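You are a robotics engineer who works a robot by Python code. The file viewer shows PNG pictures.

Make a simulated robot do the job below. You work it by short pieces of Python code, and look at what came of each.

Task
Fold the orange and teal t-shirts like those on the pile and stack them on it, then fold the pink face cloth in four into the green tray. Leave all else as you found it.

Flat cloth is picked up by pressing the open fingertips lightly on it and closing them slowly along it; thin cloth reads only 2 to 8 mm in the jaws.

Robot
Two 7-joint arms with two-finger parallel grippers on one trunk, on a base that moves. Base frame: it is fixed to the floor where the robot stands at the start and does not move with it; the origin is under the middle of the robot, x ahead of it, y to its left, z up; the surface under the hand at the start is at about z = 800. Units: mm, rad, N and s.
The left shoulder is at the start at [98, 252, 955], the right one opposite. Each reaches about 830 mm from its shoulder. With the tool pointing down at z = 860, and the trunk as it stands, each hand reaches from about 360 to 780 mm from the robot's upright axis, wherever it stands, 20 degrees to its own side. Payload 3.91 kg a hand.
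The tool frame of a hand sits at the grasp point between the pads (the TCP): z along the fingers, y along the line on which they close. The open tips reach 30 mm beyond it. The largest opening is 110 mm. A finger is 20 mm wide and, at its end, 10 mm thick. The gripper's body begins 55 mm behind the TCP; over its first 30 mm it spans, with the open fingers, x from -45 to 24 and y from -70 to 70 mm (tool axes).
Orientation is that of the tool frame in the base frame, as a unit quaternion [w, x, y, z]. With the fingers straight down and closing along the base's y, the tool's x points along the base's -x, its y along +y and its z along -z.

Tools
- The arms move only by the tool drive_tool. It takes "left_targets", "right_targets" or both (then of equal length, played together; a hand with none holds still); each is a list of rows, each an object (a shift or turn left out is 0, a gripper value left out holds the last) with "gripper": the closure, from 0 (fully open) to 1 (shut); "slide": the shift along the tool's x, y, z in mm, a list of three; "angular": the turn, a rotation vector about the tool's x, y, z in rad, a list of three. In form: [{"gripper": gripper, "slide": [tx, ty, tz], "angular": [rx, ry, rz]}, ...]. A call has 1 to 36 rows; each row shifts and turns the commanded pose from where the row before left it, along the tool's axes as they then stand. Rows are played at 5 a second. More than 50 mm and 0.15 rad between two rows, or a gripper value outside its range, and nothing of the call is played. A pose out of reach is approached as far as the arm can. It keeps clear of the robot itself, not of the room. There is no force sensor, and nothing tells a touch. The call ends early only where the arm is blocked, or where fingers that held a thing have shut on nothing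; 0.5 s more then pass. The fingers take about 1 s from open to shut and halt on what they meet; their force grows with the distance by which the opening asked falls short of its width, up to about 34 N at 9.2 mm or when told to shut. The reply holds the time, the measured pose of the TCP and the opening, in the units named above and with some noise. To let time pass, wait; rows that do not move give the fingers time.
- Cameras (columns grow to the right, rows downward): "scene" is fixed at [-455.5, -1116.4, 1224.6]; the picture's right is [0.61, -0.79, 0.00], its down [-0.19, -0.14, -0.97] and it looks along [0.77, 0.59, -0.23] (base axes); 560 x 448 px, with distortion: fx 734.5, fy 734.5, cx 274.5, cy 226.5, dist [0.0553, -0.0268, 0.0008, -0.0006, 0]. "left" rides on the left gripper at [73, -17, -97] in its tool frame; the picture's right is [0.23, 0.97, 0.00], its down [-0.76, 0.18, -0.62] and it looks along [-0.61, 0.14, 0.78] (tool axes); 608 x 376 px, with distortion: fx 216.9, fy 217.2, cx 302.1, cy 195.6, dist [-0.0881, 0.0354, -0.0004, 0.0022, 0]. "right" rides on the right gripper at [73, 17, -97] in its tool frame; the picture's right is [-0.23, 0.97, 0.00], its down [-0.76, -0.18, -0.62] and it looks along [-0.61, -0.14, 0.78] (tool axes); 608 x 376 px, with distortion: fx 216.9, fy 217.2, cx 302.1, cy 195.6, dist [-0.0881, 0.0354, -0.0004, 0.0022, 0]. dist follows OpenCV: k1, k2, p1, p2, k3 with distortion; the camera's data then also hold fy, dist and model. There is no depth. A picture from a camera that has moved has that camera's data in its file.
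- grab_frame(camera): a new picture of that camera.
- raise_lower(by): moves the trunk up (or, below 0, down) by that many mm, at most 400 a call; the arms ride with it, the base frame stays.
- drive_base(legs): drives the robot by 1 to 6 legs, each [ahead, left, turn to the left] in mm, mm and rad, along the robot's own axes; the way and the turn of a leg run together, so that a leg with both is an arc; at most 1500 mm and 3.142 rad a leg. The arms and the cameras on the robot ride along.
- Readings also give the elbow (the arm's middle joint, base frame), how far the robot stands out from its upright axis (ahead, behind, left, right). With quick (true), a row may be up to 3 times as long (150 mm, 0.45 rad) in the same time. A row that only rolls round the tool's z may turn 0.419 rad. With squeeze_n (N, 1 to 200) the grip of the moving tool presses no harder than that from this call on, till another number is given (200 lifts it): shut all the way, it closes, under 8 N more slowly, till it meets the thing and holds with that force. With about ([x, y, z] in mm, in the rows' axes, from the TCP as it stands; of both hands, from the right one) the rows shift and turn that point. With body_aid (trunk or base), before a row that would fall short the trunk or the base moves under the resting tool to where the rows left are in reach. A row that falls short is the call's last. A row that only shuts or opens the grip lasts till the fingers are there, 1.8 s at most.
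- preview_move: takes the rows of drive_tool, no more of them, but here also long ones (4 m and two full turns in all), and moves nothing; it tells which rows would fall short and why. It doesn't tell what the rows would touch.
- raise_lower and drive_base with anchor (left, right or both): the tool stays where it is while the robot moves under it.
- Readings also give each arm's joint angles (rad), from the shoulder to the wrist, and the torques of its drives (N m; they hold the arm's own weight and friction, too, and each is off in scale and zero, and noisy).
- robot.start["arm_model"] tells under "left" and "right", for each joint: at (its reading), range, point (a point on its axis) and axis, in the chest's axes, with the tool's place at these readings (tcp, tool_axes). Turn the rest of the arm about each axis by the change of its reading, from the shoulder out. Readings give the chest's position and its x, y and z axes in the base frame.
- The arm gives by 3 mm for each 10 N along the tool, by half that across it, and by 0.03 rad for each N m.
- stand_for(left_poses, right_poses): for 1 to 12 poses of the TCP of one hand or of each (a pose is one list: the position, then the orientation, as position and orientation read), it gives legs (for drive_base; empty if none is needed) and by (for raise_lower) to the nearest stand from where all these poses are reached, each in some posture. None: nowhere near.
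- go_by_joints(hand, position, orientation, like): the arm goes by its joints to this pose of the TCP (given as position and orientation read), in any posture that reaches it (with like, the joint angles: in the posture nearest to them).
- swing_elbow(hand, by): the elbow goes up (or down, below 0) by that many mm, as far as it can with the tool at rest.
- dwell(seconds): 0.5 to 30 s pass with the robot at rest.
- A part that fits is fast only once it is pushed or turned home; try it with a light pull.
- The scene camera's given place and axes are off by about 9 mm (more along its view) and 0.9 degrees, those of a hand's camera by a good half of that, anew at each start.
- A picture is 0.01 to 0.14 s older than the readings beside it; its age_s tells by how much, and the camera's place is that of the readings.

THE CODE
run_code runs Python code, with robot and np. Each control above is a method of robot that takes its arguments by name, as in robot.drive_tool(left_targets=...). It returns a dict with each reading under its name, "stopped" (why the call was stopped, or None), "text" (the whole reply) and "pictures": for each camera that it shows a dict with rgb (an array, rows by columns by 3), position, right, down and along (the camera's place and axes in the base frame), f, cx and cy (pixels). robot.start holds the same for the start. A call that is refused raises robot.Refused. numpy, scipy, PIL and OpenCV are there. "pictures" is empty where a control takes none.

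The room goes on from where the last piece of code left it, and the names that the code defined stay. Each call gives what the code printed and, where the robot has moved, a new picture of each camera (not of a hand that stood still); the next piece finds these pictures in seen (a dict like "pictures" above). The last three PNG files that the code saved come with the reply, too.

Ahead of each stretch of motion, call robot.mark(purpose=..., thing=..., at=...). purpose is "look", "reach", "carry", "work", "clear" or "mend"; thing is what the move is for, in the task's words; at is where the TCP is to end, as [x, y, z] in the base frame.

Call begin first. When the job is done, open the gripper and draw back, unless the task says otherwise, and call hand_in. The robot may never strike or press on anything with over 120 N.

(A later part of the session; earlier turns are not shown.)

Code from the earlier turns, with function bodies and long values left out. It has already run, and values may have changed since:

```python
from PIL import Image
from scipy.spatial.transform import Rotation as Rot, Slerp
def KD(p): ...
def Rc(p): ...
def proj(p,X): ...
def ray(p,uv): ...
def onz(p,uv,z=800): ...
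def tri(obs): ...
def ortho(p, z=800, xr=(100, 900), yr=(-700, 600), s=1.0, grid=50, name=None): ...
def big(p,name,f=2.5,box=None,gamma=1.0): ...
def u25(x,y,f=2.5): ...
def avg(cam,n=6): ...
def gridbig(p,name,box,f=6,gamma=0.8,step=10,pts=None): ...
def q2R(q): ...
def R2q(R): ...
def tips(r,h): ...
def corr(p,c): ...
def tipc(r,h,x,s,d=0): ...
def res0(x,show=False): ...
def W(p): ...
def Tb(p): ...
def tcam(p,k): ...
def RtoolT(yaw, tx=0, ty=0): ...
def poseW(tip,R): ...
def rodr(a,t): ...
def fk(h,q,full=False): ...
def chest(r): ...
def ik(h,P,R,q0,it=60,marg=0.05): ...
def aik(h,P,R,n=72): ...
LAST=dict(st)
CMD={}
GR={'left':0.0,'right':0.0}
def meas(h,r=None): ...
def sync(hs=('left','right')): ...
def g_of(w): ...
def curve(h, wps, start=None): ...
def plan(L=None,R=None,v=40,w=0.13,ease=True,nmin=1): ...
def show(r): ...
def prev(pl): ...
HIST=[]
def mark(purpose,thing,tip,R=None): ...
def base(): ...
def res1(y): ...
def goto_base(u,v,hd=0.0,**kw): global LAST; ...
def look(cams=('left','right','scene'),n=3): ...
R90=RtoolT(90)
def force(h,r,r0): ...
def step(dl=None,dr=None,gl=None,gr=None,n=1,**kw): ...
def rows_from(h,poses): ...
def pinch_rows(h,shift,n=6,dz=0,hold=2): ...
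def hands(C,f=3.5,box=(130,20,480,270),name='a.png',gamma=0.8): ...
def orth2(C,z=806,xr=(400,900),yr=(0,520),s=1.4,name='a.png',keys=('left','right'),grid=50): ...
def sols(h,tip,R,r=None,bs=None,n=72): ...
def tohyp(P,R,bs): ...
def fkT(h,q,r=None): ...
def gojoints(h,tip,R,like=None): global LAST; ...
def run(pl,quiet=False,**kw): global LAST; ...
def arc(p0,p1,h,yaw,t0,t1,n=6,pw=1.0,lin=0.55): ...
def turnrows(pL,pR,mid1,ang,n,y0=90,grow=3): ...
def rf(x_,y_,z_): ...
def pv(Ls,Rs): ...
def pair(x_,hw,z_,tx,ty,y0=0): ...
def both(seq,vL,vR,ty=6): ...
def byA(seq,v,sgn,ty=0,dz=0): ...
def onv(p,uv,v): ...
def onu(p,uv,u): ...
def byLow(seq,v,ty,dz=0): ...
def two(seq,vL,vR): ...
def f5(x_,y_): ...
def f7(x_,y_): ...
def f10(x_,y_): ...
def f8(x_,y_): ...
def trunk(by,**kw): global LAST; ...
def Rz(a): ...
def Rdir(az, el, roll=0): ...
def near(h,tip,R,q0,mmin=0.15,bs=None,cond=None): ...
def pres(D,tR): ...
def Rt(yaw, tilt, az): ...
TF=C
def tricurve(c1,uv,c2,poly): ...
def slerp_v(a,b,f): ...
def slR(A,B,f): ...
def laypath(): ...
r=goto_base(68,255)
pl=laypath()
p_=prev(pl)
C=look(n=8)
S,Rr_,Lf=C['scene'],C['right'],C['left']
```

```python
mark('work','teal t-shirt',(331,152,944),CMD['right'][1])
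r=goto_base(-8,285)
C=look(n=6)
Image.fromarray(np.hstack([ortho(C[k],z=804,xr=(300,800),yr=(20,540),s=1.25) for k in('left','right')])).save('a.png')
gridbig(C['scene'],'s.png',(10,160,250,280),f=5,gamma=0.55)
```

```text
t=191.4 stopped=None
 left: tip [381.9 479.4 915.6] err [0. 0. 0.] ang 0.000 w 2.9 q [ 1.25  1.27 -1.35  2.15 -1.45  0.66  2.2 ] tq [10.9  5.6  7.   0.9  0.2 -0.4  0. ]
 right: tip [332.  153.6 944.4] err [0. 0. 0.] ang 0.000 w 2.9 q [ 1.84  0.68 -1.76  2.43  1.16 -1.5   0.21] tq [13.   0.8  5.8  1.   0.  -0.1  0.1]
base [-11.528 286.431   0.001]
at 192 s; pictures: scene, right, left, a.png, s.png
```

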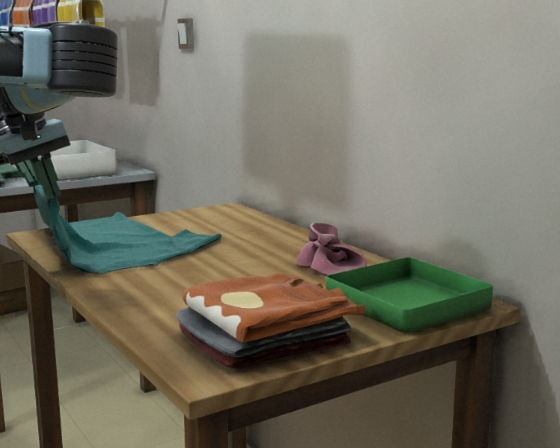

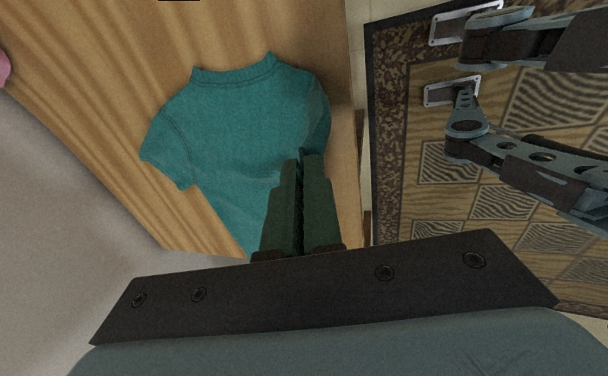

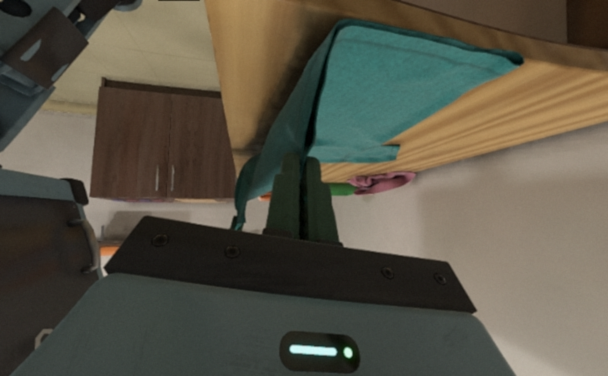

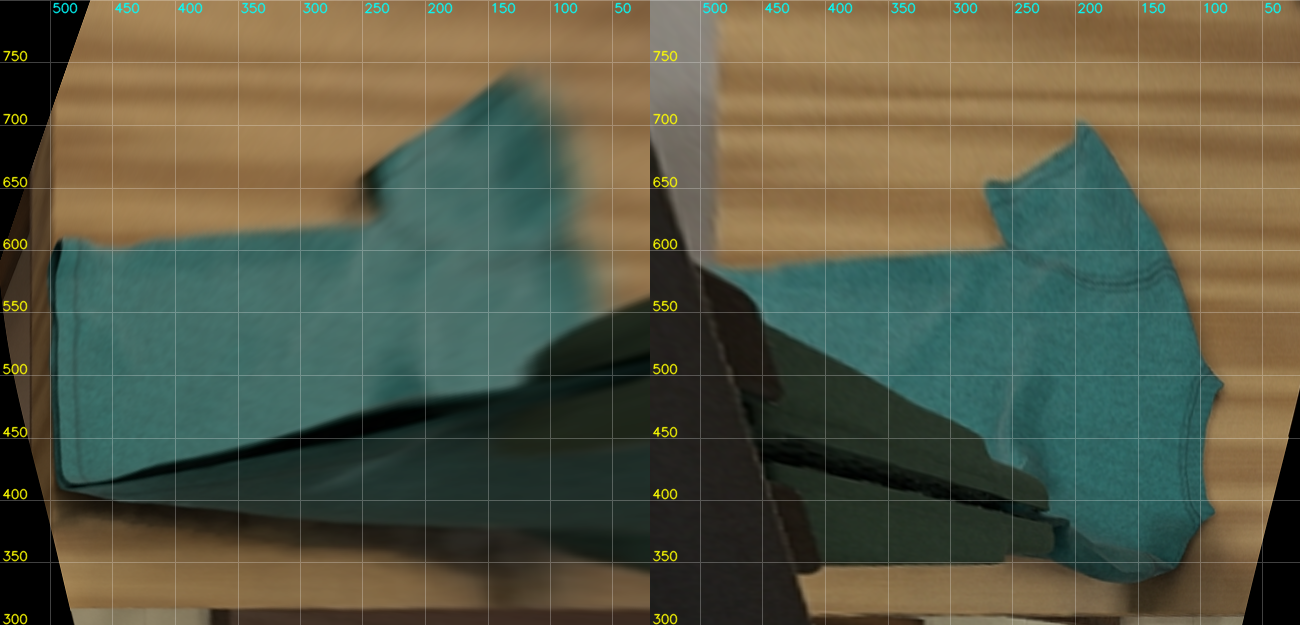

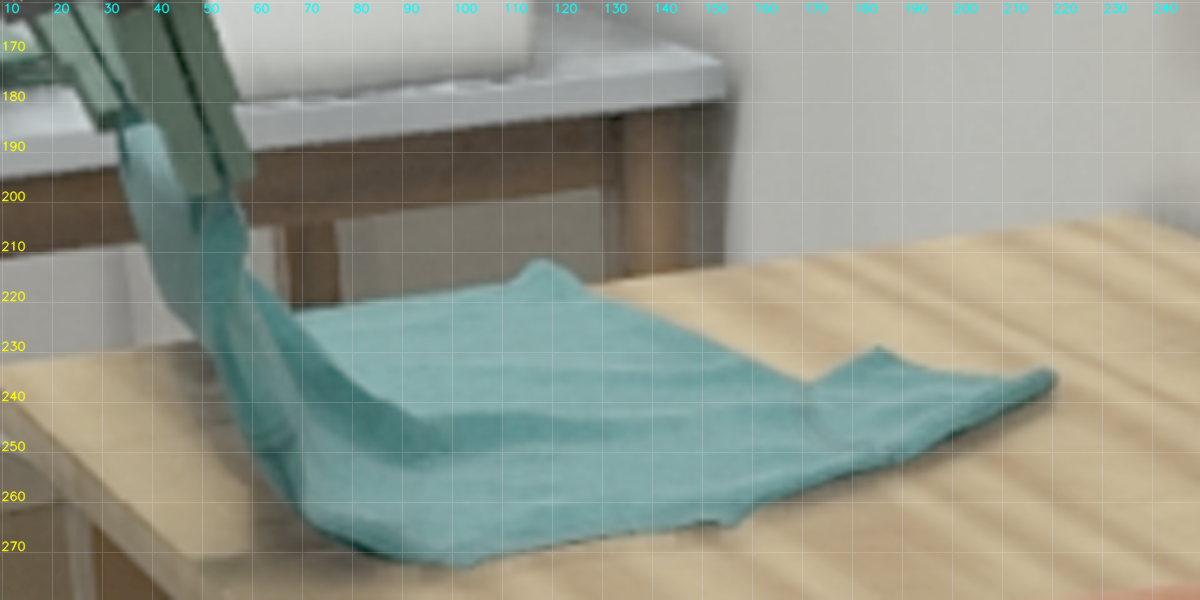

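```python
print('other table corner',tri([(TF['right'],(392,113)),(TF['scene'],(155,176))]))
print('elbow',Tb(LAST['left_elbow']).round(0) if 'left_elbow' in LAST else [k for k in LAST])
qL=np.array(LAST['left_joint angles']);qR=np.array(LAST['right_joint angles'])
def Rv(a): return Rot.from_euler('y',a,degrees=True).as_matrix()
for al in(45,60,70):
    for ph in(20,35,50,65):
        R_=Rv(ph)@Rt(270,al,-90)
        q,m=near('left',(391,479,824),R_,qL,mmin=0.05)
        print(al,ph,None if q is None else (q.round(2),m.round(2),fkT('left',q)[2][[3,5]].round(0).tolist()))
```

```text
other table corner (array([771.092, 724.485, 851.386]), [2.4, 2.4])
elbow [ 134.  849. 1144.]
45 20 (array([ 1.22,  0.94, -1.38,  1.59, -1.06,  1.09,  2.01]), np.float64(0.91), [[204.0, 792.0, 1082.0], [444.0, 635.0, 970.0]])
45 35 (array([ 1.25,  0.84, -1.41,  1.39, -0.93,  1.31,  2.08]), np.float64(0.7), [[229.0, 767.0, 1073.0], [480.0, 635.0, 951.0]])
45 50 (array([ 1.21,  0.7 , -1.32,  1.15, -0.9 ,  1.56,  2.18]), np.float64(0.44), [[246.0, 733.0, 1049.0], [510.0, 635.0, 924.0]])
45 65 (array([ 1.22,  0.56, -1.35,  0.87, -0.81,  1.78,  2.24]), np.float64(0.22), [[267.0, 693.0, 1036.0], [532.0, 635.0, 890.0]])
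60 20 (array([ 1.04,  0.95, -1.25,  1.5 , -0.81,  1.08,  1.75]), np.float64(0.93), [[179.0, 795.0, 1059.0], [429.0, 670.0, 927.0]])
60 35 (array([ 1.09,  0.88, -1.29,  1.36, -0.75,  1.25,  1.92]), np.float64(0.76), [[200.0, 777.0, 1052.0], [454.0, 670.0, 914.0]])
60 50 (array([ 1.06,  0.77, -1.21,  1.19, -0.76,  1.45,  2.11]), np.float64(0.56), [[212.0, 752.0, 1032.0], [475.0, 670.0, 895.0]])
60 65 (array([ 1.09,  0.68, -1.24,  1.01, -0.68,  1.61,  2.26]), np.float64(0.39), [[229.0, 728.0, 1023.0], [491.0, 670.0, 871.0]])
70 20 (array([ 0.9 ,  0.93, -1.12,  1.43, -0.68,  1.12,  1.61]), np.float64(0.89), [[163.0, 789.0, 1037.0], [417.0, 686.0, 895.0]])
70 35 (array([ 0.95,  0.87, -1.16,  1.33, -0.65,  1.24,  1.82]), np.float64(0.77), [[178.0, 777.0, 1032.0], [434.0, 686.0, 886.0]])
70 50 (array([ 0.99,  0.82, -1.19,  1.21, -0.61,  1.36,  2.02]), np.float64(0.64), [[193.0, 763.0, 1026.0], [449.0, 686.0, 872.0]])
70 65 (array([ 1.01,  0.75, -1.22,  1.09, -0.55,  1.48,  2.22]), np.float64(0.53), [[205.0, 747.0, 1019.0], [459.0, 686.0, 856.0]])
at 192 s; pictures: none, as the robot has not moved
```

```python
for i in range(-12,0):
    r=HIST[i];pc=r.get('pictures',{})
    print(i,r.get('clock'),{k:Tb(pc[k]['position']).round(0).tolist() for k in pc})
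```

```text
-12 147.2 {}
-11 150.6 {}
-10 154.5 {}
-9 161.5 {}
-8 166.1 {}
-7 171.1 {}
-6 173.8 {}
-5 175.9 {}
-4 180.0 {}
-3 184.6 {}
-2 189.0 {}
-1 191.4 {}
at 192 s; pictures: none, as the robot has not moved
```

```python
def cam_at(h,r,Cnow):
    t1,R1=meas(h,LAST);t2,R2=meas(h,r);M=R2@R1.T;q=dict(Cnow[h])
    q['position']=t2+M@(Cnow[h]['position']-t1)
    for n in('right','down','along'): q[n]=M@Cnow[h][n]
    return q
c174=cam_at('right',HIST[-6],C);print(c174['position'])
print('corner',tri([(c174,(308,90)),(C['scene'],(155,175))]))
print('tray',tri([(c174,(336,103)),(C['scene'],(115,148))]),tri([(c174,(335,86)),(C['scene'],(115,172))]))
print('tray2',tri([(c174,(386,94)),(C['scene'],(24,144))]),tri([(c174,(378,74)),(C['scene'],(27,165))]))
print('corner by wall',onu(C['scene'],(155,175),950),onu(c174,(308,90),950))
print('edge',onz(C['scene'],(0,197),780),onz(c174,(485,38),780))
```

```text
[492.019 -33.721 966.733]
corner (array([1055.11 , 1389.876,  725.38 ]), [3.3, 3.3])
tray (array([ 845.362, 1235.132,  862.231]), [0.1, 0.1]) (array([ 828.847, 1206.615,  781.191]), [3.2, 3.2])
tray2 (array([ 595.766, 1455.912,  865.518]), [3.2, 3.2]) (array([ 646.18 , 1652.942,  736.354]), [25.0, 25.0])
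corner by wall [ 950.    1145.575  771.266] [ 950.    1118.361  772.924]
edge [ 411.708 1013.656  780.   ] [ 212.86  1085.283  780.   ]
at 192 s; pictures: none, as the robot has not moved
```

```python
def RLf(al,ph): return Rv(ph)@Rt(270,al,-90)
Lw=[((352,479,880),Rt(270,50,-80),None),((337,479,853),RLf(55,0),None),((352,479,851),RLf(58,15),None),((372,479,845),RLf(61,32),None),((384,479,836),RLf(64,46),None),((390,479,829),RLf(65,55),None)]
Rw=[((330,160,935),RtoolT(93,10,0),None),((338,168,926),RtoolT(97,3,0),None),((392,178,921),RtoolT(102,-8,0),None),((437,186,892),RtoolT(108,-18,0),None),((467,192,856),RtoolT(112,-26,0),None),((479,195,817),RtoolT(115,-30,0),None)]
pl=plan(L=Lw,R=Rw,v=22,w=0.11);print(len(pl['left']))
p_=prev(pl)
if 'every row' in p_['text']:
    mark('work','teal t-shirt',(479,195,817),RtoolT(115,-30,0))
    run(pl)
    C=look(n=6)
    big(C['left'],'l.png',2,gamma=0.7);big(C['right'],'r.png',2,gamma=0.7)
    gridbig(C['scene'],'s.png',(10,160,250,290),f=5,gamma=0.55)
```

```text
15
preview: every row is in reach
t=195.4 stopped=None
 left: tip [389.4 479.4 829. ] err [-0.6  0.4 -0. ] ang 0.003 w 2.9 q [ 1.13  0.8  -1.38  1.17 -0.55  1.41  2.08] tq [15.2  6.4  5.9  0.6  0.7  0.5  0. ]
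 right: tip [478.7 195.  817.2] err [-0.3  0.   0.2] ang 0.004 w 2.9 q [ 1.6  -0.   -1.78  0.7   1.7  -1.72 -1.27] tq [19.6 -0.4  4.1  0.2  0.2 -0.5  0.2]
at 195 s; pictures: scene, right, left, l.png, r.png, s.png
```

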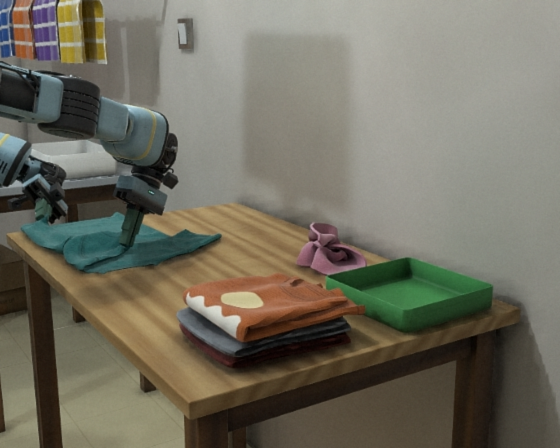

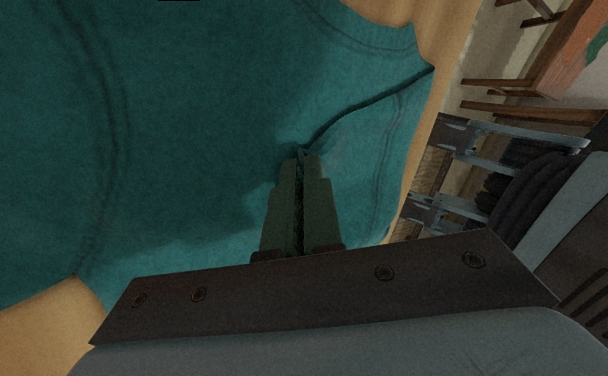

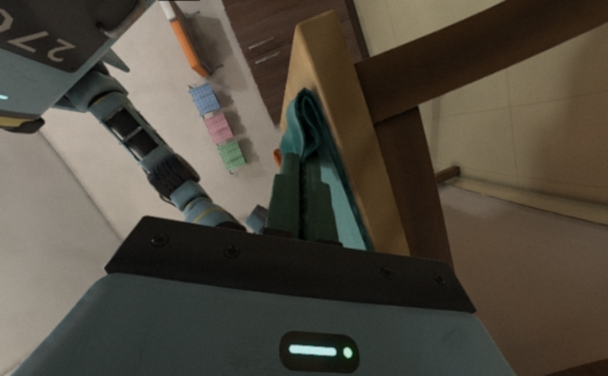

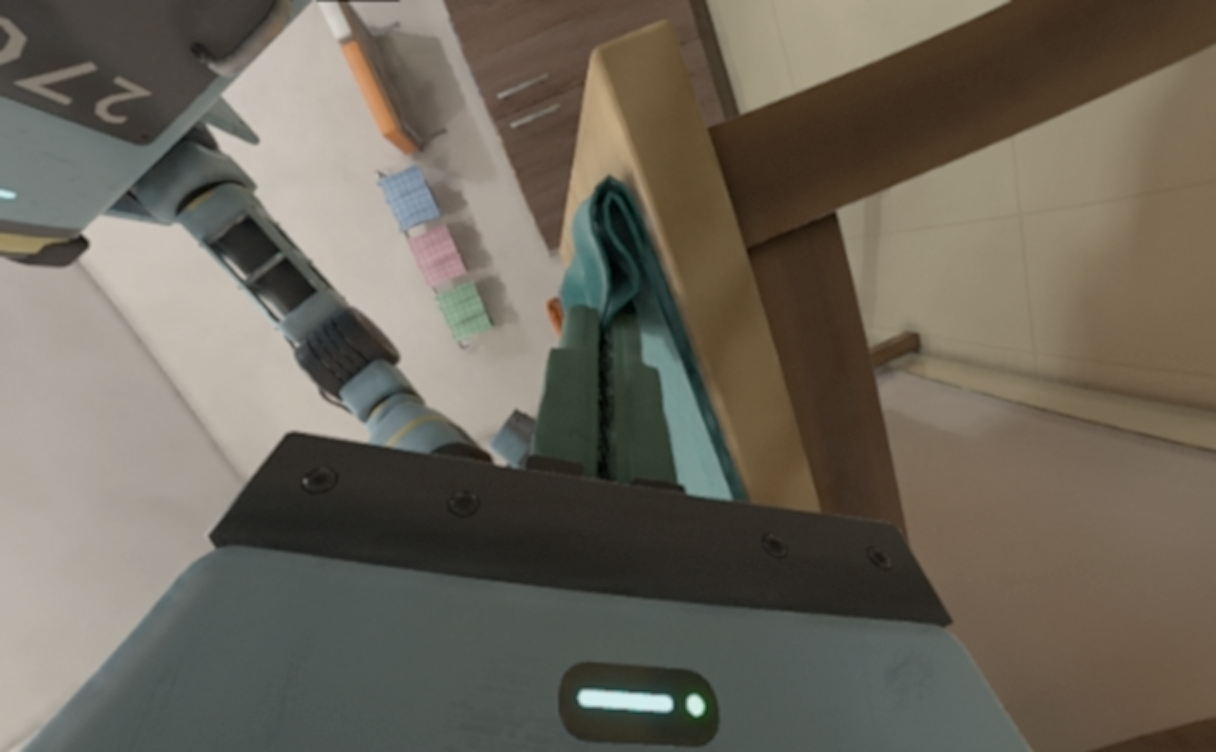

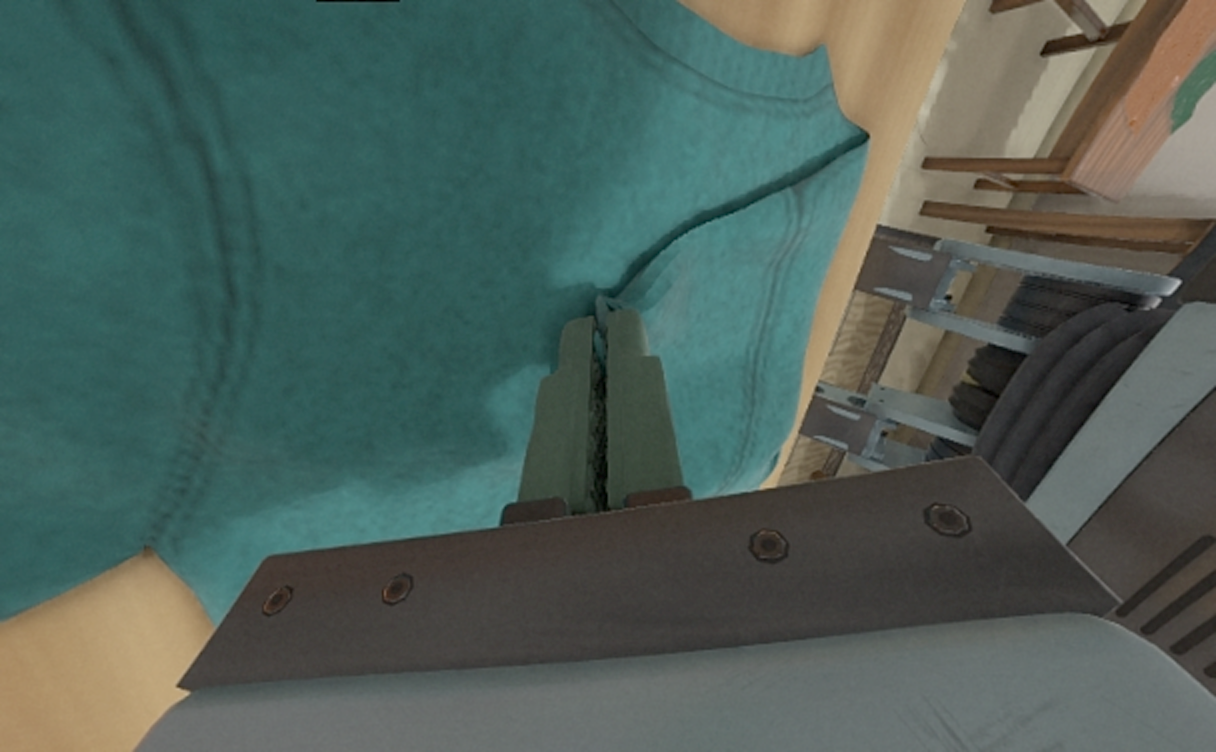

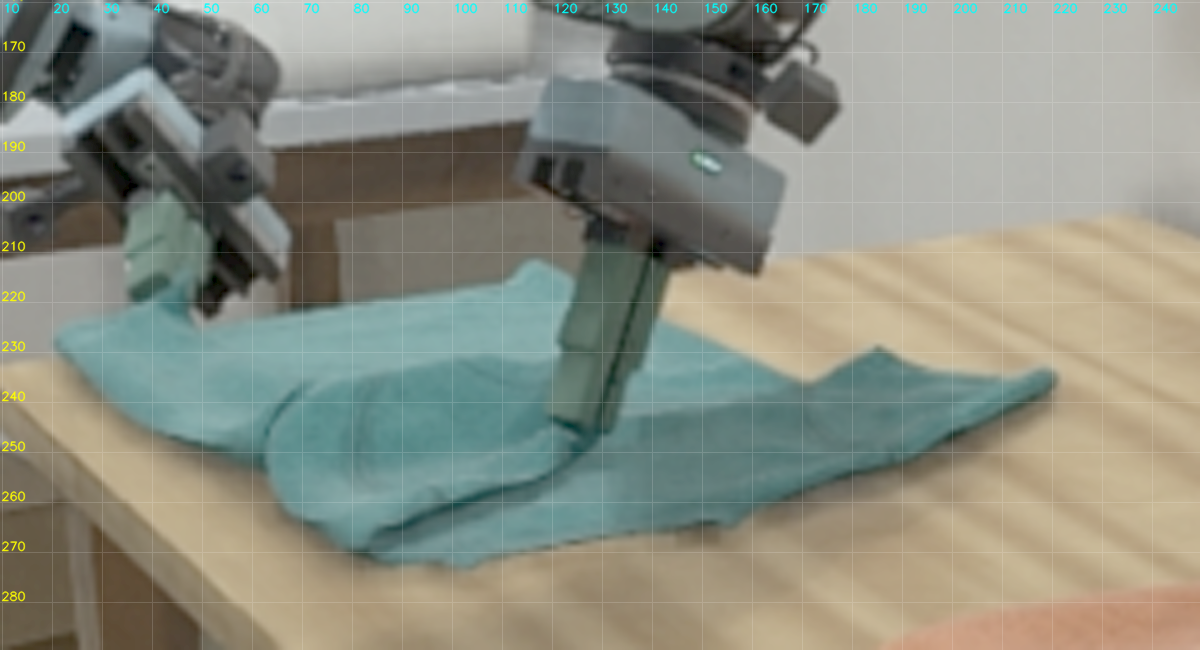

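```python
S,Rr_,Lf=C['scene'],C['right'],C['left']
print('hem fold',tri([(Lf,(305,88)),(S,(21,229))]))
print('shoulder fold',tri([(Rr_,(434,68)),(S,(81,269))]))
print('collar near',tri([(Rr_,(413,23)),(S,(104,273))]))
for uv in((424,110),(411,150),(400,200),(388,240)): print(uv,onz(Rr_,uv,808).round(0),onz(Rr_,uv,818).round(0))
for uv in((30,239),(45,248),(62,253),(65,259),(72,265)): print('s',uv,onz(S,uv,802).round(0))
print('seam top',tricurve(Rr_,(372,230),S,[(81,250),(81,242),(84,235)]),tricurve(Rr_,(381,170),S,[(85,257),(81,250),(81,242),(84,235)]))
print('bulge',onv(S,(105,231),250).round(0),onv(S,(84,235),245).round(0))
ortho(Rr_,z=806,xr=(300,720),yr=(40,340),s=2,name='a.png')
```

```text
hem fold (array([345.249, 489.312, 807.744]), [0.3, 0.3])
shoulder fold (array([362.791, 112.748, 808.917]), [1.5, 1.5])
collar near (array([397.52 ,  89.887, 802.173]), [0.1, 0.1])
(424, 110) [357. 145. 808.] [373. 145. 818.]
(411, 150) [356. 181. 808.] [372. 179. 818.]
(400, 200) [343. 237. 808.] [360. 230. 818.]
(388, 240) [335. 293. 808.] [352. 282. 818.]
s (30, 239) [345. 412. 802.]
s (45, 248) [352. 322. 802.]
s (62, 253) [371. 266. 802.]
s (65, 259) [364. 220. 802.]
s (72, 265) [363. 173. 802.]
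seam top (array([410.1, 245.5, 833.8]), [0.0, 0.0], array([ 83. , 237.4])) (array([394.9, 199.5, 811.4]), [0.1, 0.1], array([ 83.6, 254.6]))
bulge [458. 250. 840.] [412. 245. 839.]
at 195 s; pictures: a.png
```

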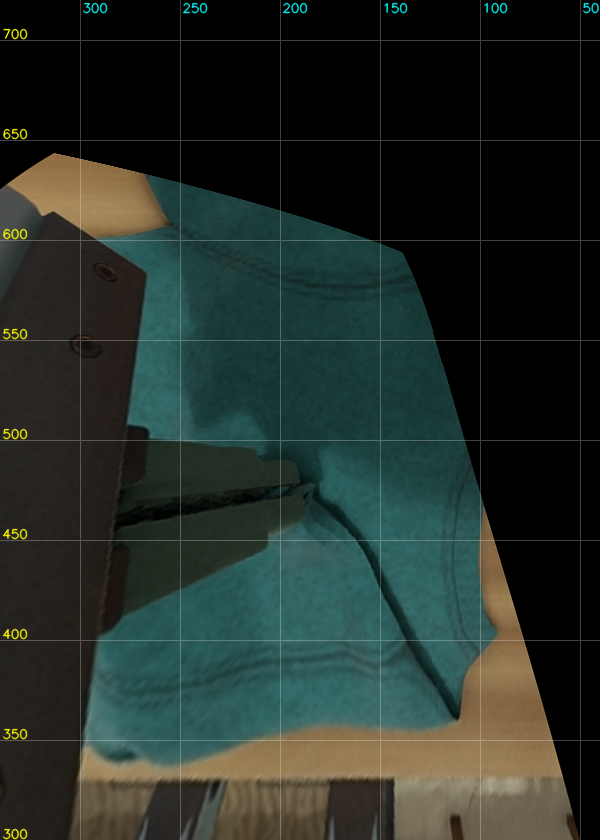

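```python
def byF(seq,p0,yaw,sgn,ty=0):
    # seq: (s,z,w,t); working finger at p0+s*e, e = -tool y at tilt 0 (yaw 90: +u); sgn=-1: finger on the -e side
    e=-RtoolT(yaw)[:,1];out=[]
    for s,z,w,t in seq:
        R_=RtoolT(yaw,t,ty);A=np.array([p0[0],p0[1],0])+s*e;A[2]=z
        out.append((A+sgn*(w/2+5)*R_[:,1],R_,g_of(w) if w>5 else None))
    return out
tr,Rr=CMD['right'];A0=tr+6.5*Rr[:,1];print(A0)
Rw=byF([(1,815,12,-18),(4,811.5,22,-2),(12,810.5,32,9),(28,810,38,12),(46,811,40,12),(56,826,44,10)],A0,115,-1)
Rw+=[((500,195,870),RtoolT(100,2,0),g_of(60)),((425,168,865),RtoolT(90,0,0),g_of(60))]
pl=plan(R=Rw,v=[12,12,14,16,16,25,40,40],w=0.13,ease=False);print(len(pl['right']))
p_=prev(pl)
if 'every row' in p_['text']:
    mark('work','teal t-shirt',(425,168,865),R90)
    run(pl)
    C=look(n=6)
    big(C['right'],'r.png',2,gamma=0.7)
    ortho(C['right'],z=806,xr=(300,720),yr=(40,340),s=2,name='a.png')
    gridbig(C['scene'],'s.png',(10,160,250,290),f=5,gamma=0.55)
```

```text
[473.898 192.621 820.25 ]
13
preview: every row is in reach
t=198.7 stopped=None
 left: tip [389.7 480.1 828.4] err [-0.3  1.1 -0.6] ang 0.002 w 2.9 q [ 1.12  0.8  -1.38  1.17 -0.55  1.41  2.08] tq [15.9  5.7  5.7  0.8  0.7  0.6  0.1]
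 right: tip [424.1 168.5 865.6] err [-0.9  0.5  0.6] ang 0.003 w 60.5 q [ 1.75  0.55 -1.8   1.84  1.38 -1.32 -0.24] tq [15.8  0.7  7.2  0.8  0.2 -0.1  0.1]
at 199 s; pictures: scene, right, r.png, a.png, s.png
```

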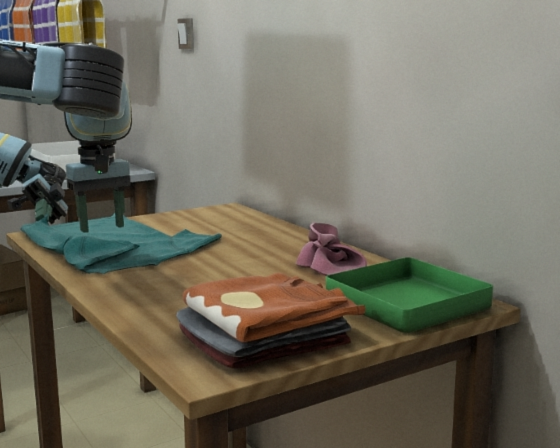

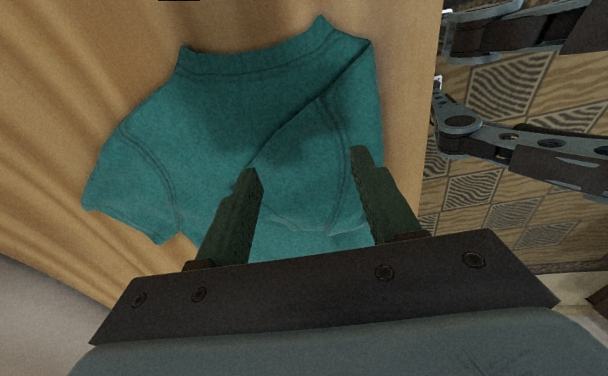

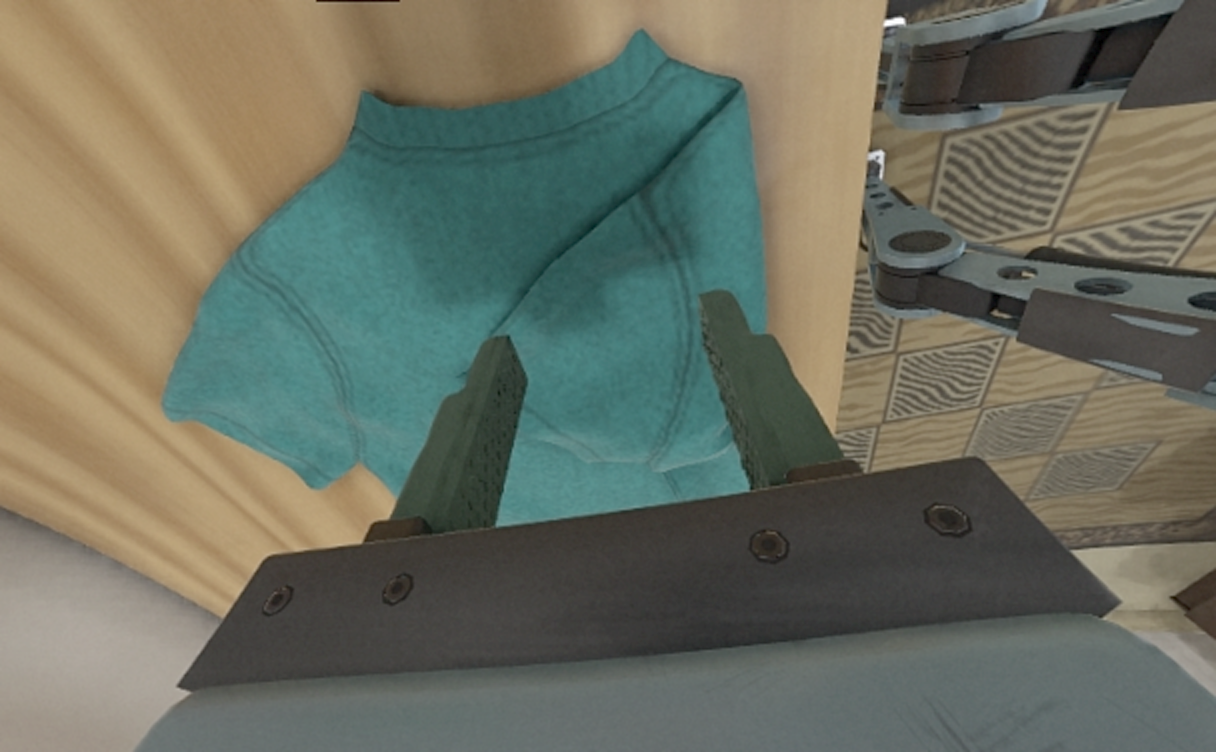

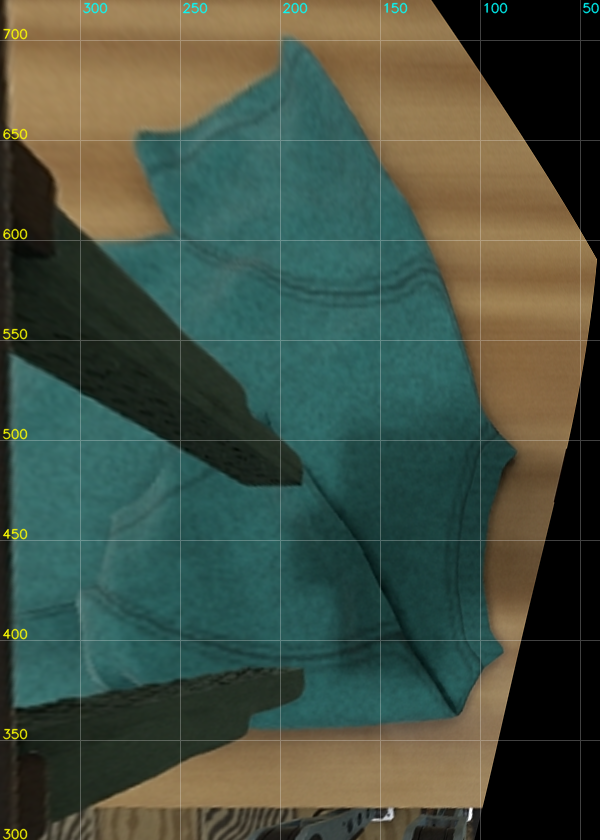

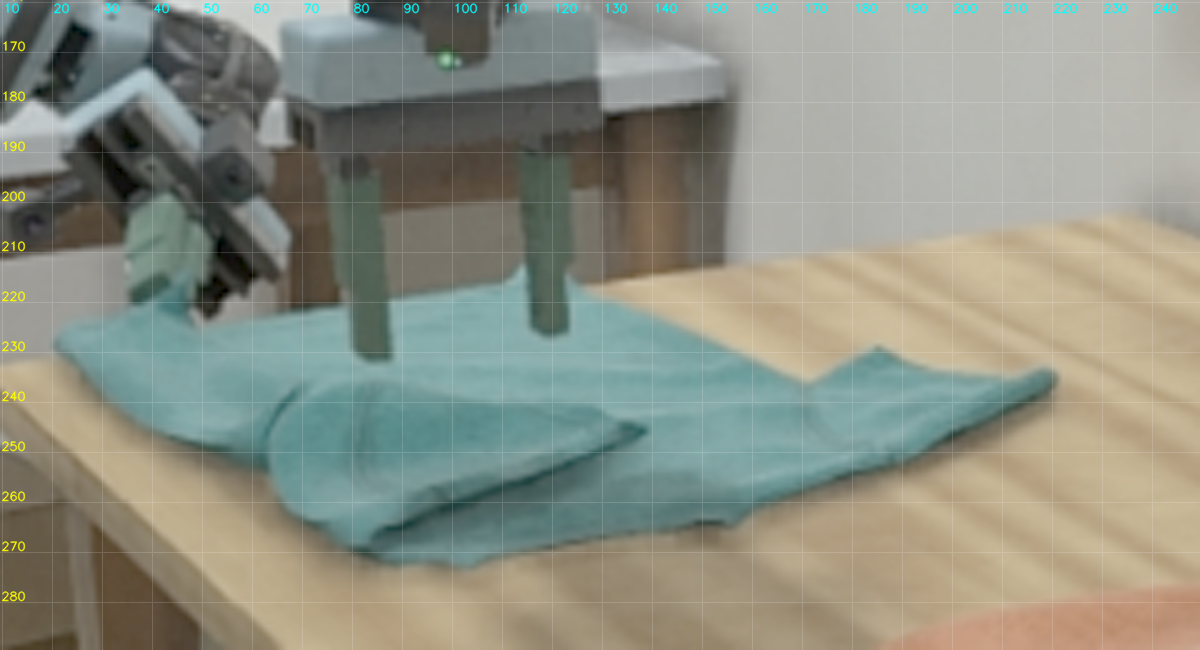

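```python
piv=np.array([601,255,0.]);p0=np.array([415,166,802.5])
Rw=[((416,166,830),R90,None),(p0+[0,0,6],R90,None),(p0,R90,None)]
for a in(1.5,3.5,5.5,7,7):
    Rw.append((piv+Rz(a)@(p0-piv),RtoolT(90+a),None))
pe=Rw[-1][0]
Rw+=[(pe+[0,0,18],RtoolT(97),None),(pe+[15,0,55],RtoolT(94),None)]
pl={'right':Rw};p_=prev(pl)
if 'every row' in p_['text']:
    mark('work','teal t-shirt',pe,RtoolT(97))
    run(pl)
    C=look(n=6)
    big(C['left'],'l.png',2,gamma=0.7)
    ortho(C['right'],z=806,xr=(300,720),yr=(40,340),s=2,name='a.png')
    gridbig(C['scene'],'s.png',(10,160,250,290),f=5,gamma=0.55)
```

```text
preview: every row is in reach
t=201.1 stopped=None
 left: tip [389.6 479.8 828.6] err [-0.4  0.8 -0.4] ang 0.002 w 2.9 q [ 1.13  0.8  -1.38  1.18 -0.55  1.41  2.08] tq [15.8  5.8  5.7  0.8  0.7  0.5  0.1]
 right: tip [441.6 144.7 857.2] err [-0.7  0.7 -0.3] ang 0.004 w 60.5 q [ 1.74  0.59 -1.8   1.79  1.39 -1.3  -0.39] tq [17.2  0.9  7.1  0.9  0.2 -0.2  0.2]
at 201 s; pictures: scene, right, l.png, a.png, s.png
```

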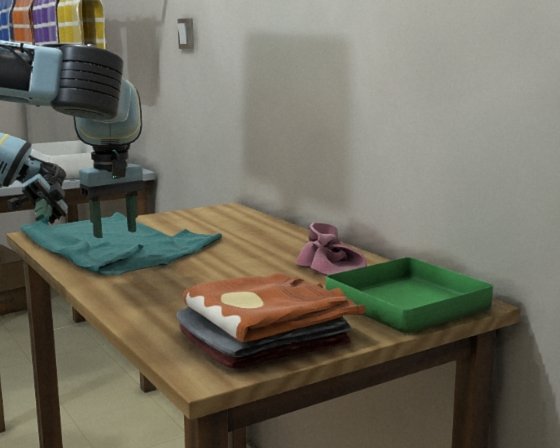

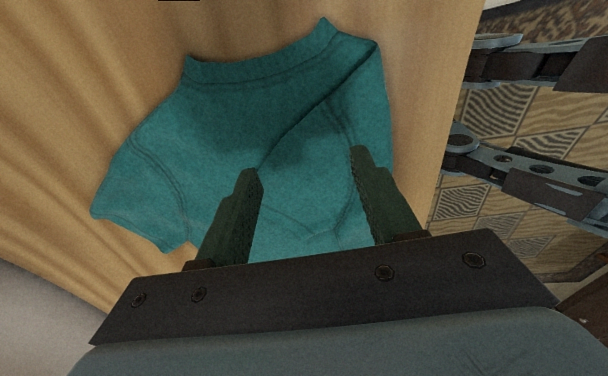

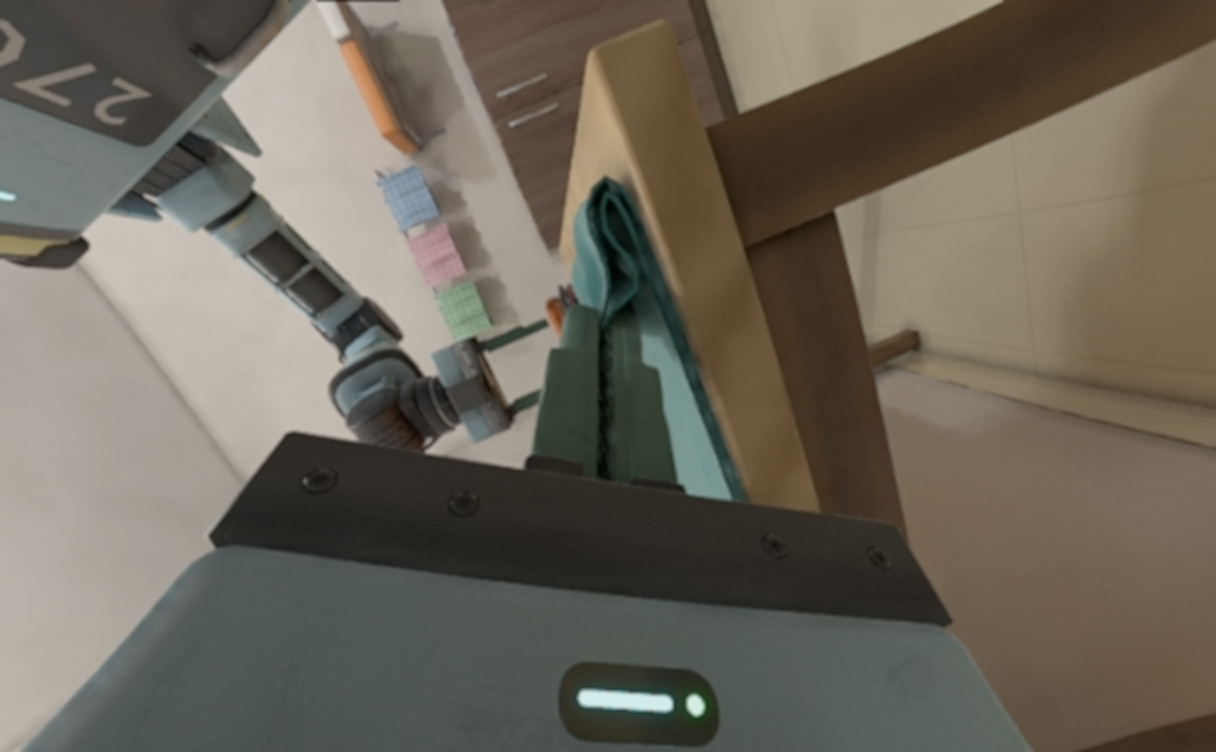

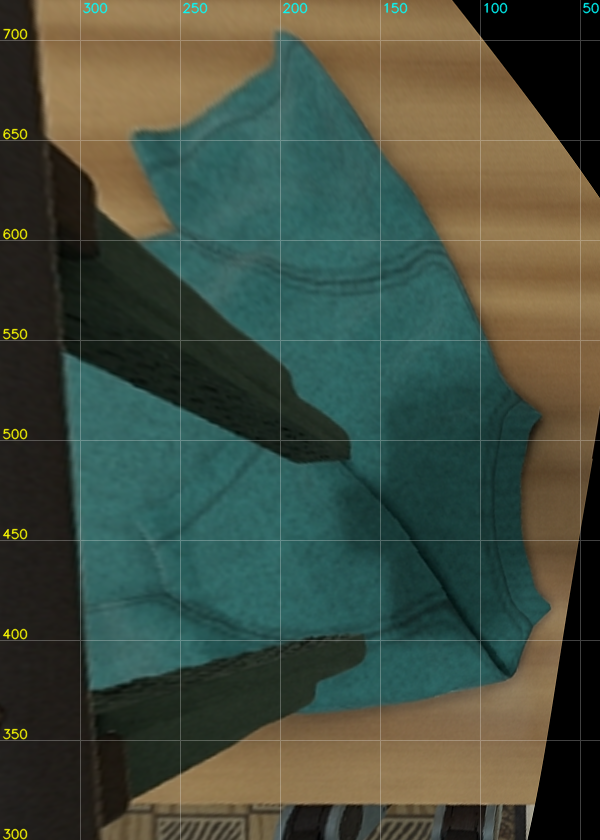

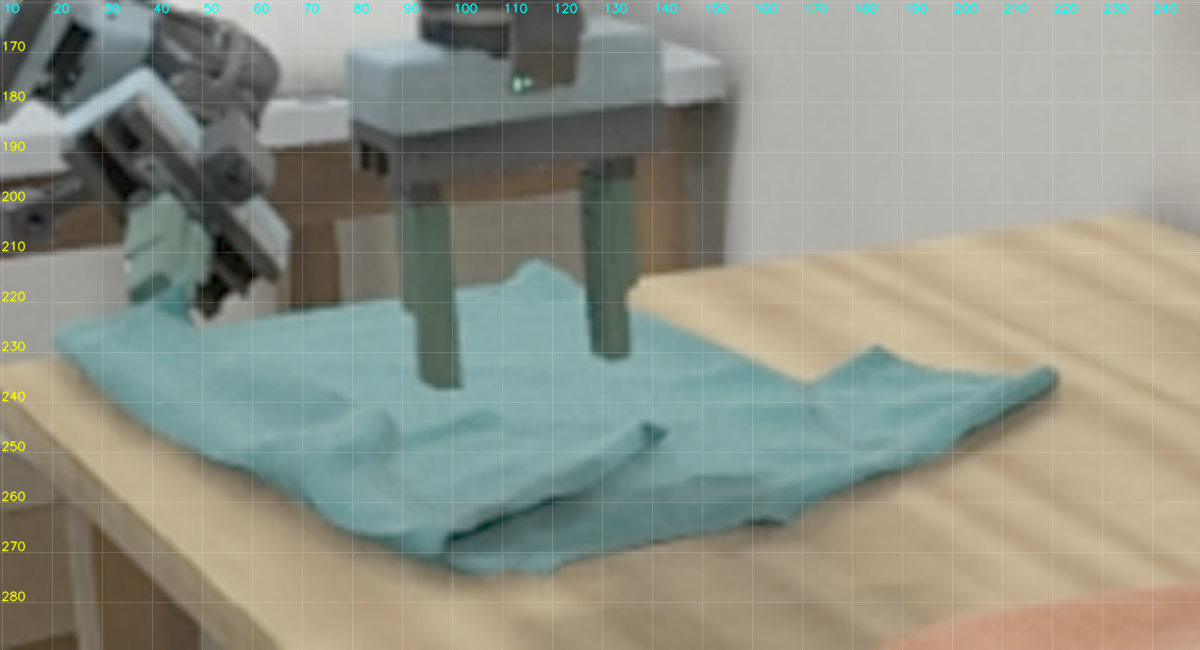

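```python
tl,Rl=CMD['left'];yv=Rl[:,1];zv=Rl[:,2];print(yv.round(2),zv.round(2))
p1=tl-yv*7+[2,0,-1]
Lw=[(tl-yv*3.5,Rl,g_of(10)),(p1,Rl,g_of(17)),(p1+[7,7,1],Rl,g_of(18)),(p1+[18,17,4],Rl,None),(p1+[32,24,16],RLf(60,48),None)]
pl={'left':Lw};
cm=CMD['left'];gm=GR['left']
CMD['left']=(Lw[-1][0],Lw[-1][1]);GR['left']=g_of(18)
pl2=plan(L=[((465,500,880),RLf(40,22),g_of(30)),((510,485,885),RtoolT(270,0,0),g_of(38))],v=35,ease=False)
CMD['left']=cm;GR['left']=gm
pl={'left':Lw+pl2['left']};print(len(pl['left']))
p_=prev(pl)
if 'every row' in p_['text']:
    mark('clear','teal t-shirt',(510,485,885),RtoolT(270))
    run(pl)
    mark('reach','far side of the teal t-shirt',(510,485,885),RtoolT(270))
    trunk(-250,anchor='both')
    C=look(n=6)
    orth2(C,z=806,xr=(300,740),yr=(40,540),s=1.3,name='a.png')
    big(C['left'],'l.png',2,gamma=0.7)
    gridbig(C['scene'],'s.png',(10,160,250,290),f=5,gamma=0.55)
```

```text
[ 0.57 -0.   -0.82] [-0.35 -0.91 -0.24]
16
preview: every row is in reach
t=205.1 stopped=None
 left: tip [510.  485.2 885. ] err [0.  0.2 0. ] ang 0.007 w 38.5 q [ 1.76  0.62 -1.72  1.56 -1.67  1.36  2.52] tq [19.7  0.7  7.8 -1.4  0.   0.1 -0. ]
 right: tip [441.6 144.9 857.2] err [-0.6  0.9 -0.3] ang 0.004 w 60.5 q [ 1.74  0.59 -1.81  1.79  1.38 -1.3  -0.39] tq [16.4  1.6  7.1  1.4  0.1 -0.1  0.2]
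t=209.4 stopped=None
 left: tip [509.4 485.3 886.2] err [0. 0. 0.] ang 0.000 w 38.5 q [ 2.43  0.71 -1.39  1.78 -1.36  1.84  2.67] tq [17.5 -0.8  7.1 -2.7 -0.2  0.  -0. ]
 right: tip [441.9 144.4 858.8] err [0. 0. 0.] ang 0.000 w 60.5 q [ 2.42  0.67 -1.41  2.03  1.83 -1.75 -0.24] tq [14.3 -0.4  6.3 -1.4  0.  -0.   0.1]
[ 71. 288. 973.] [ 0.58 -0.21  0.79] [-218.0, 297.0]
at 209 s; pictures: scene, left, a.png, l.png, s.png
```

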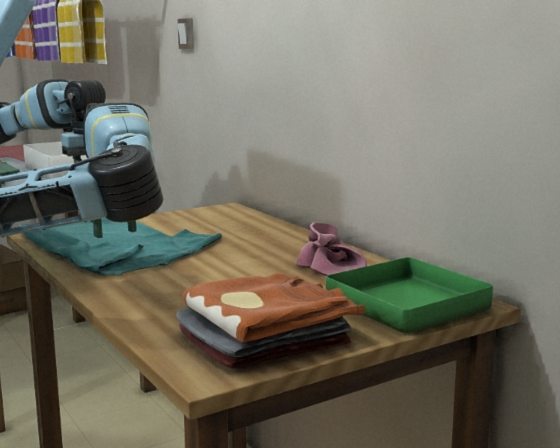

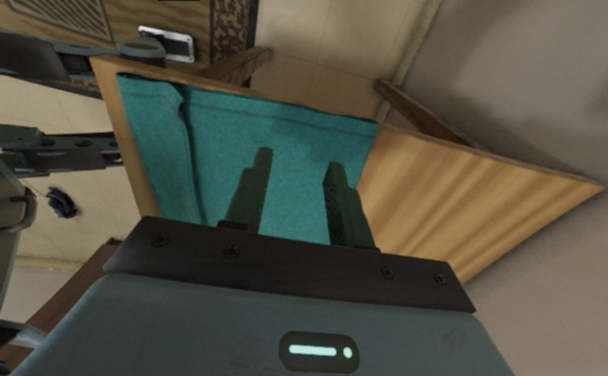

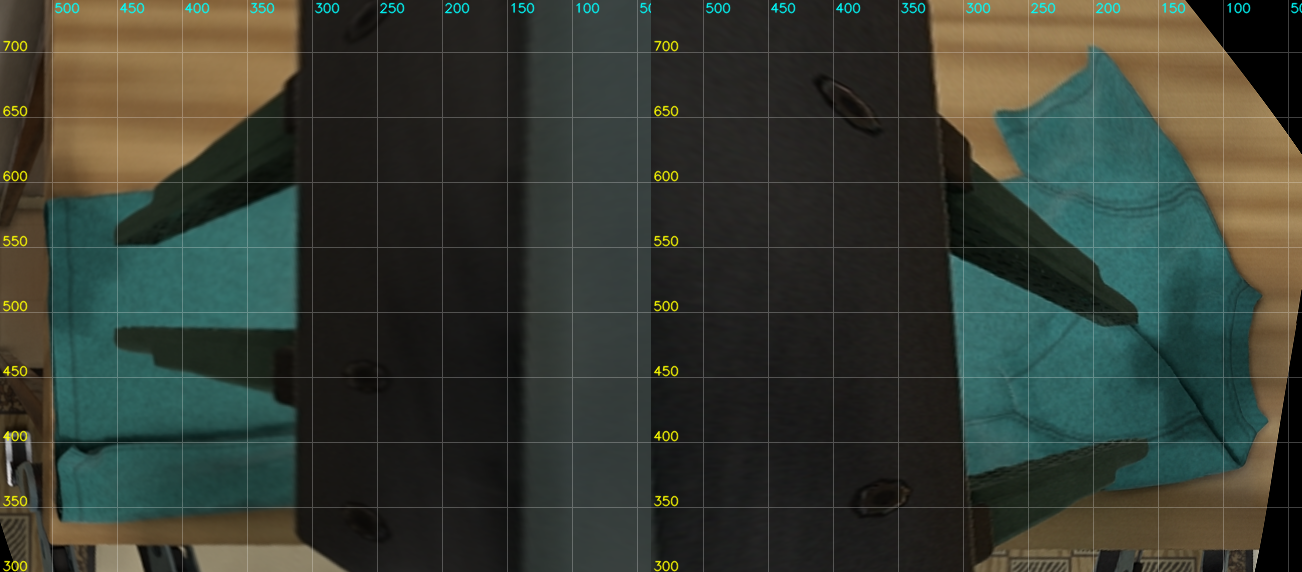

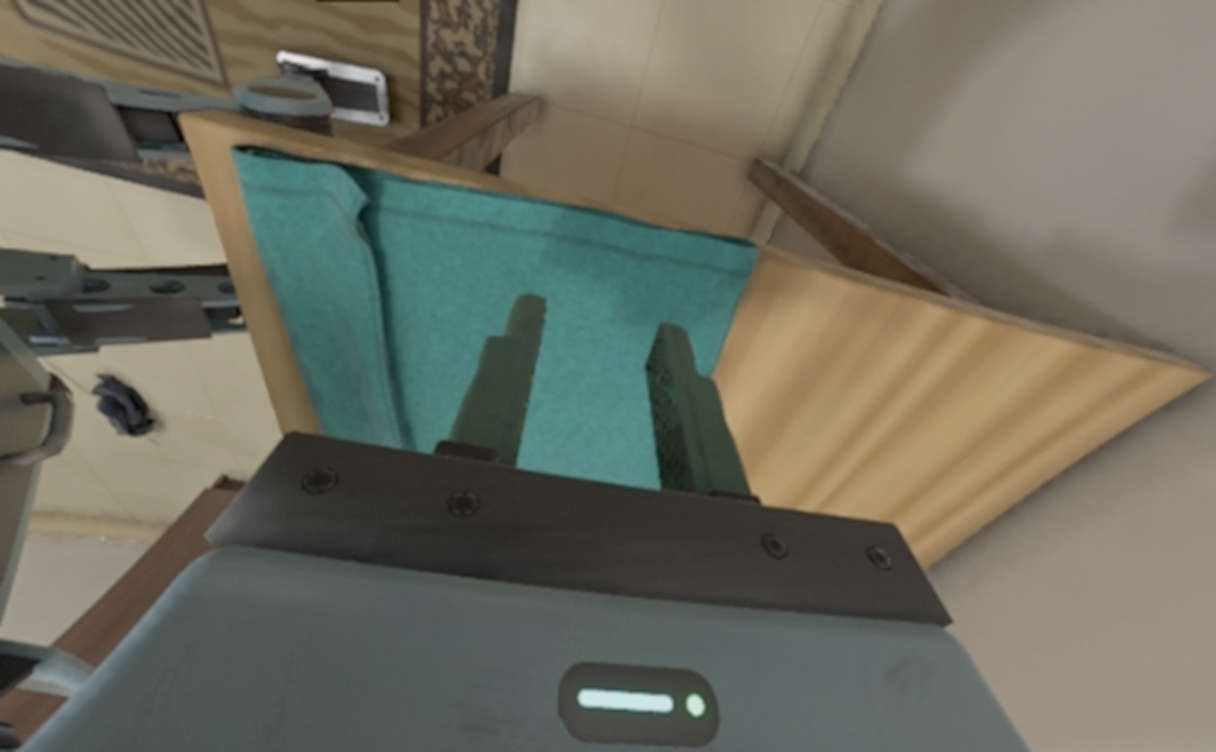

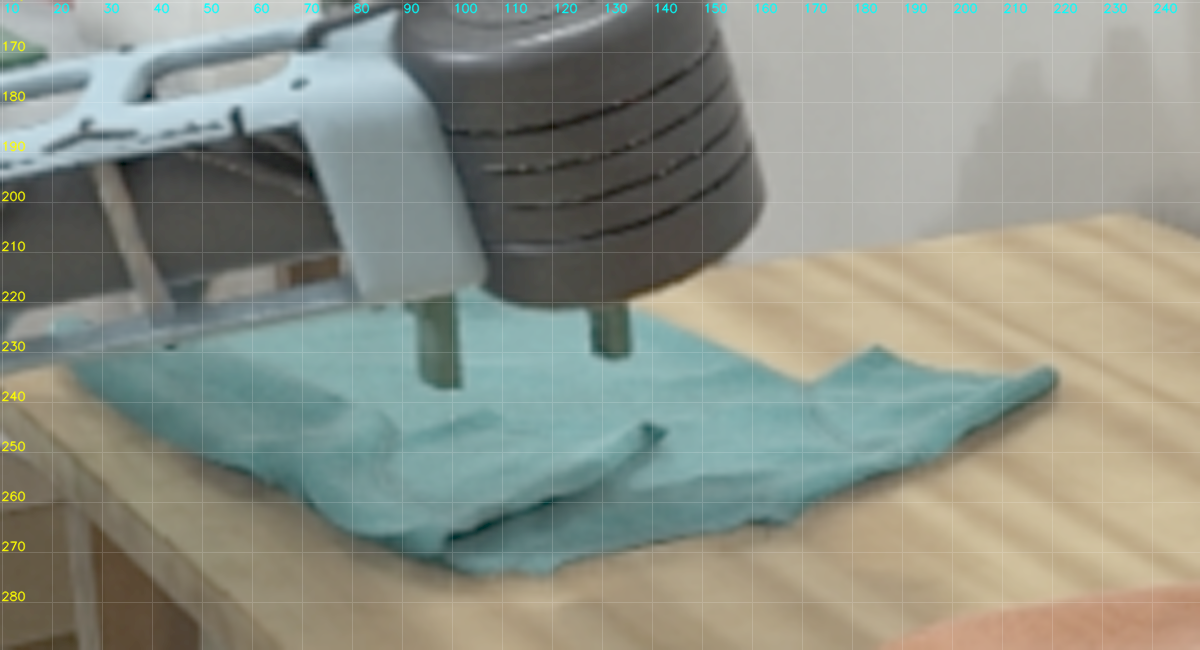

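```python
Lf=C['left']
for z in(800,805,810):
    print(z,onz(Lf,(90.5,57),z).round(0),onz(Lf,(605,187),z).round(0),'far hem',onz(Lf,(378,124),z+5).round(0),'fold',onz(Lf,(117,75),z+5).round(0),'seam',onz(Lf,(368,155),z+4).round(0))
gridbig(Lf,'l.png',(280,90,420,220),f=7,gamma=0.6)
gridbig(C['right'],'r.png',(75,80,215,270),f=5,gamma=0.6)
print(tri([(C['right'],(90,213)),(C['scene'],(220,235))]))
```

```text
800 [318. 500. 800.] [915. 496. 800.] far hem [586. 503. 805.] fold [340. 492. 805.] seam [591. 468. 804.]
805 [322. 501. 805.] [905. 497. 805.] far hem [584. 505. 810.] fold [343. 494. 810.] seam [589. 470. 809.]
810 [326. 503. 810.] [895. 499. 810.] far hem [581. 506. 815.] fold [347. 496. 815.] seam [586. 472. 814.]
(array([697.187, 191.625, 809.463]), [0.4, 0.4])
at 209 s; pictures: l.png, r.png
```

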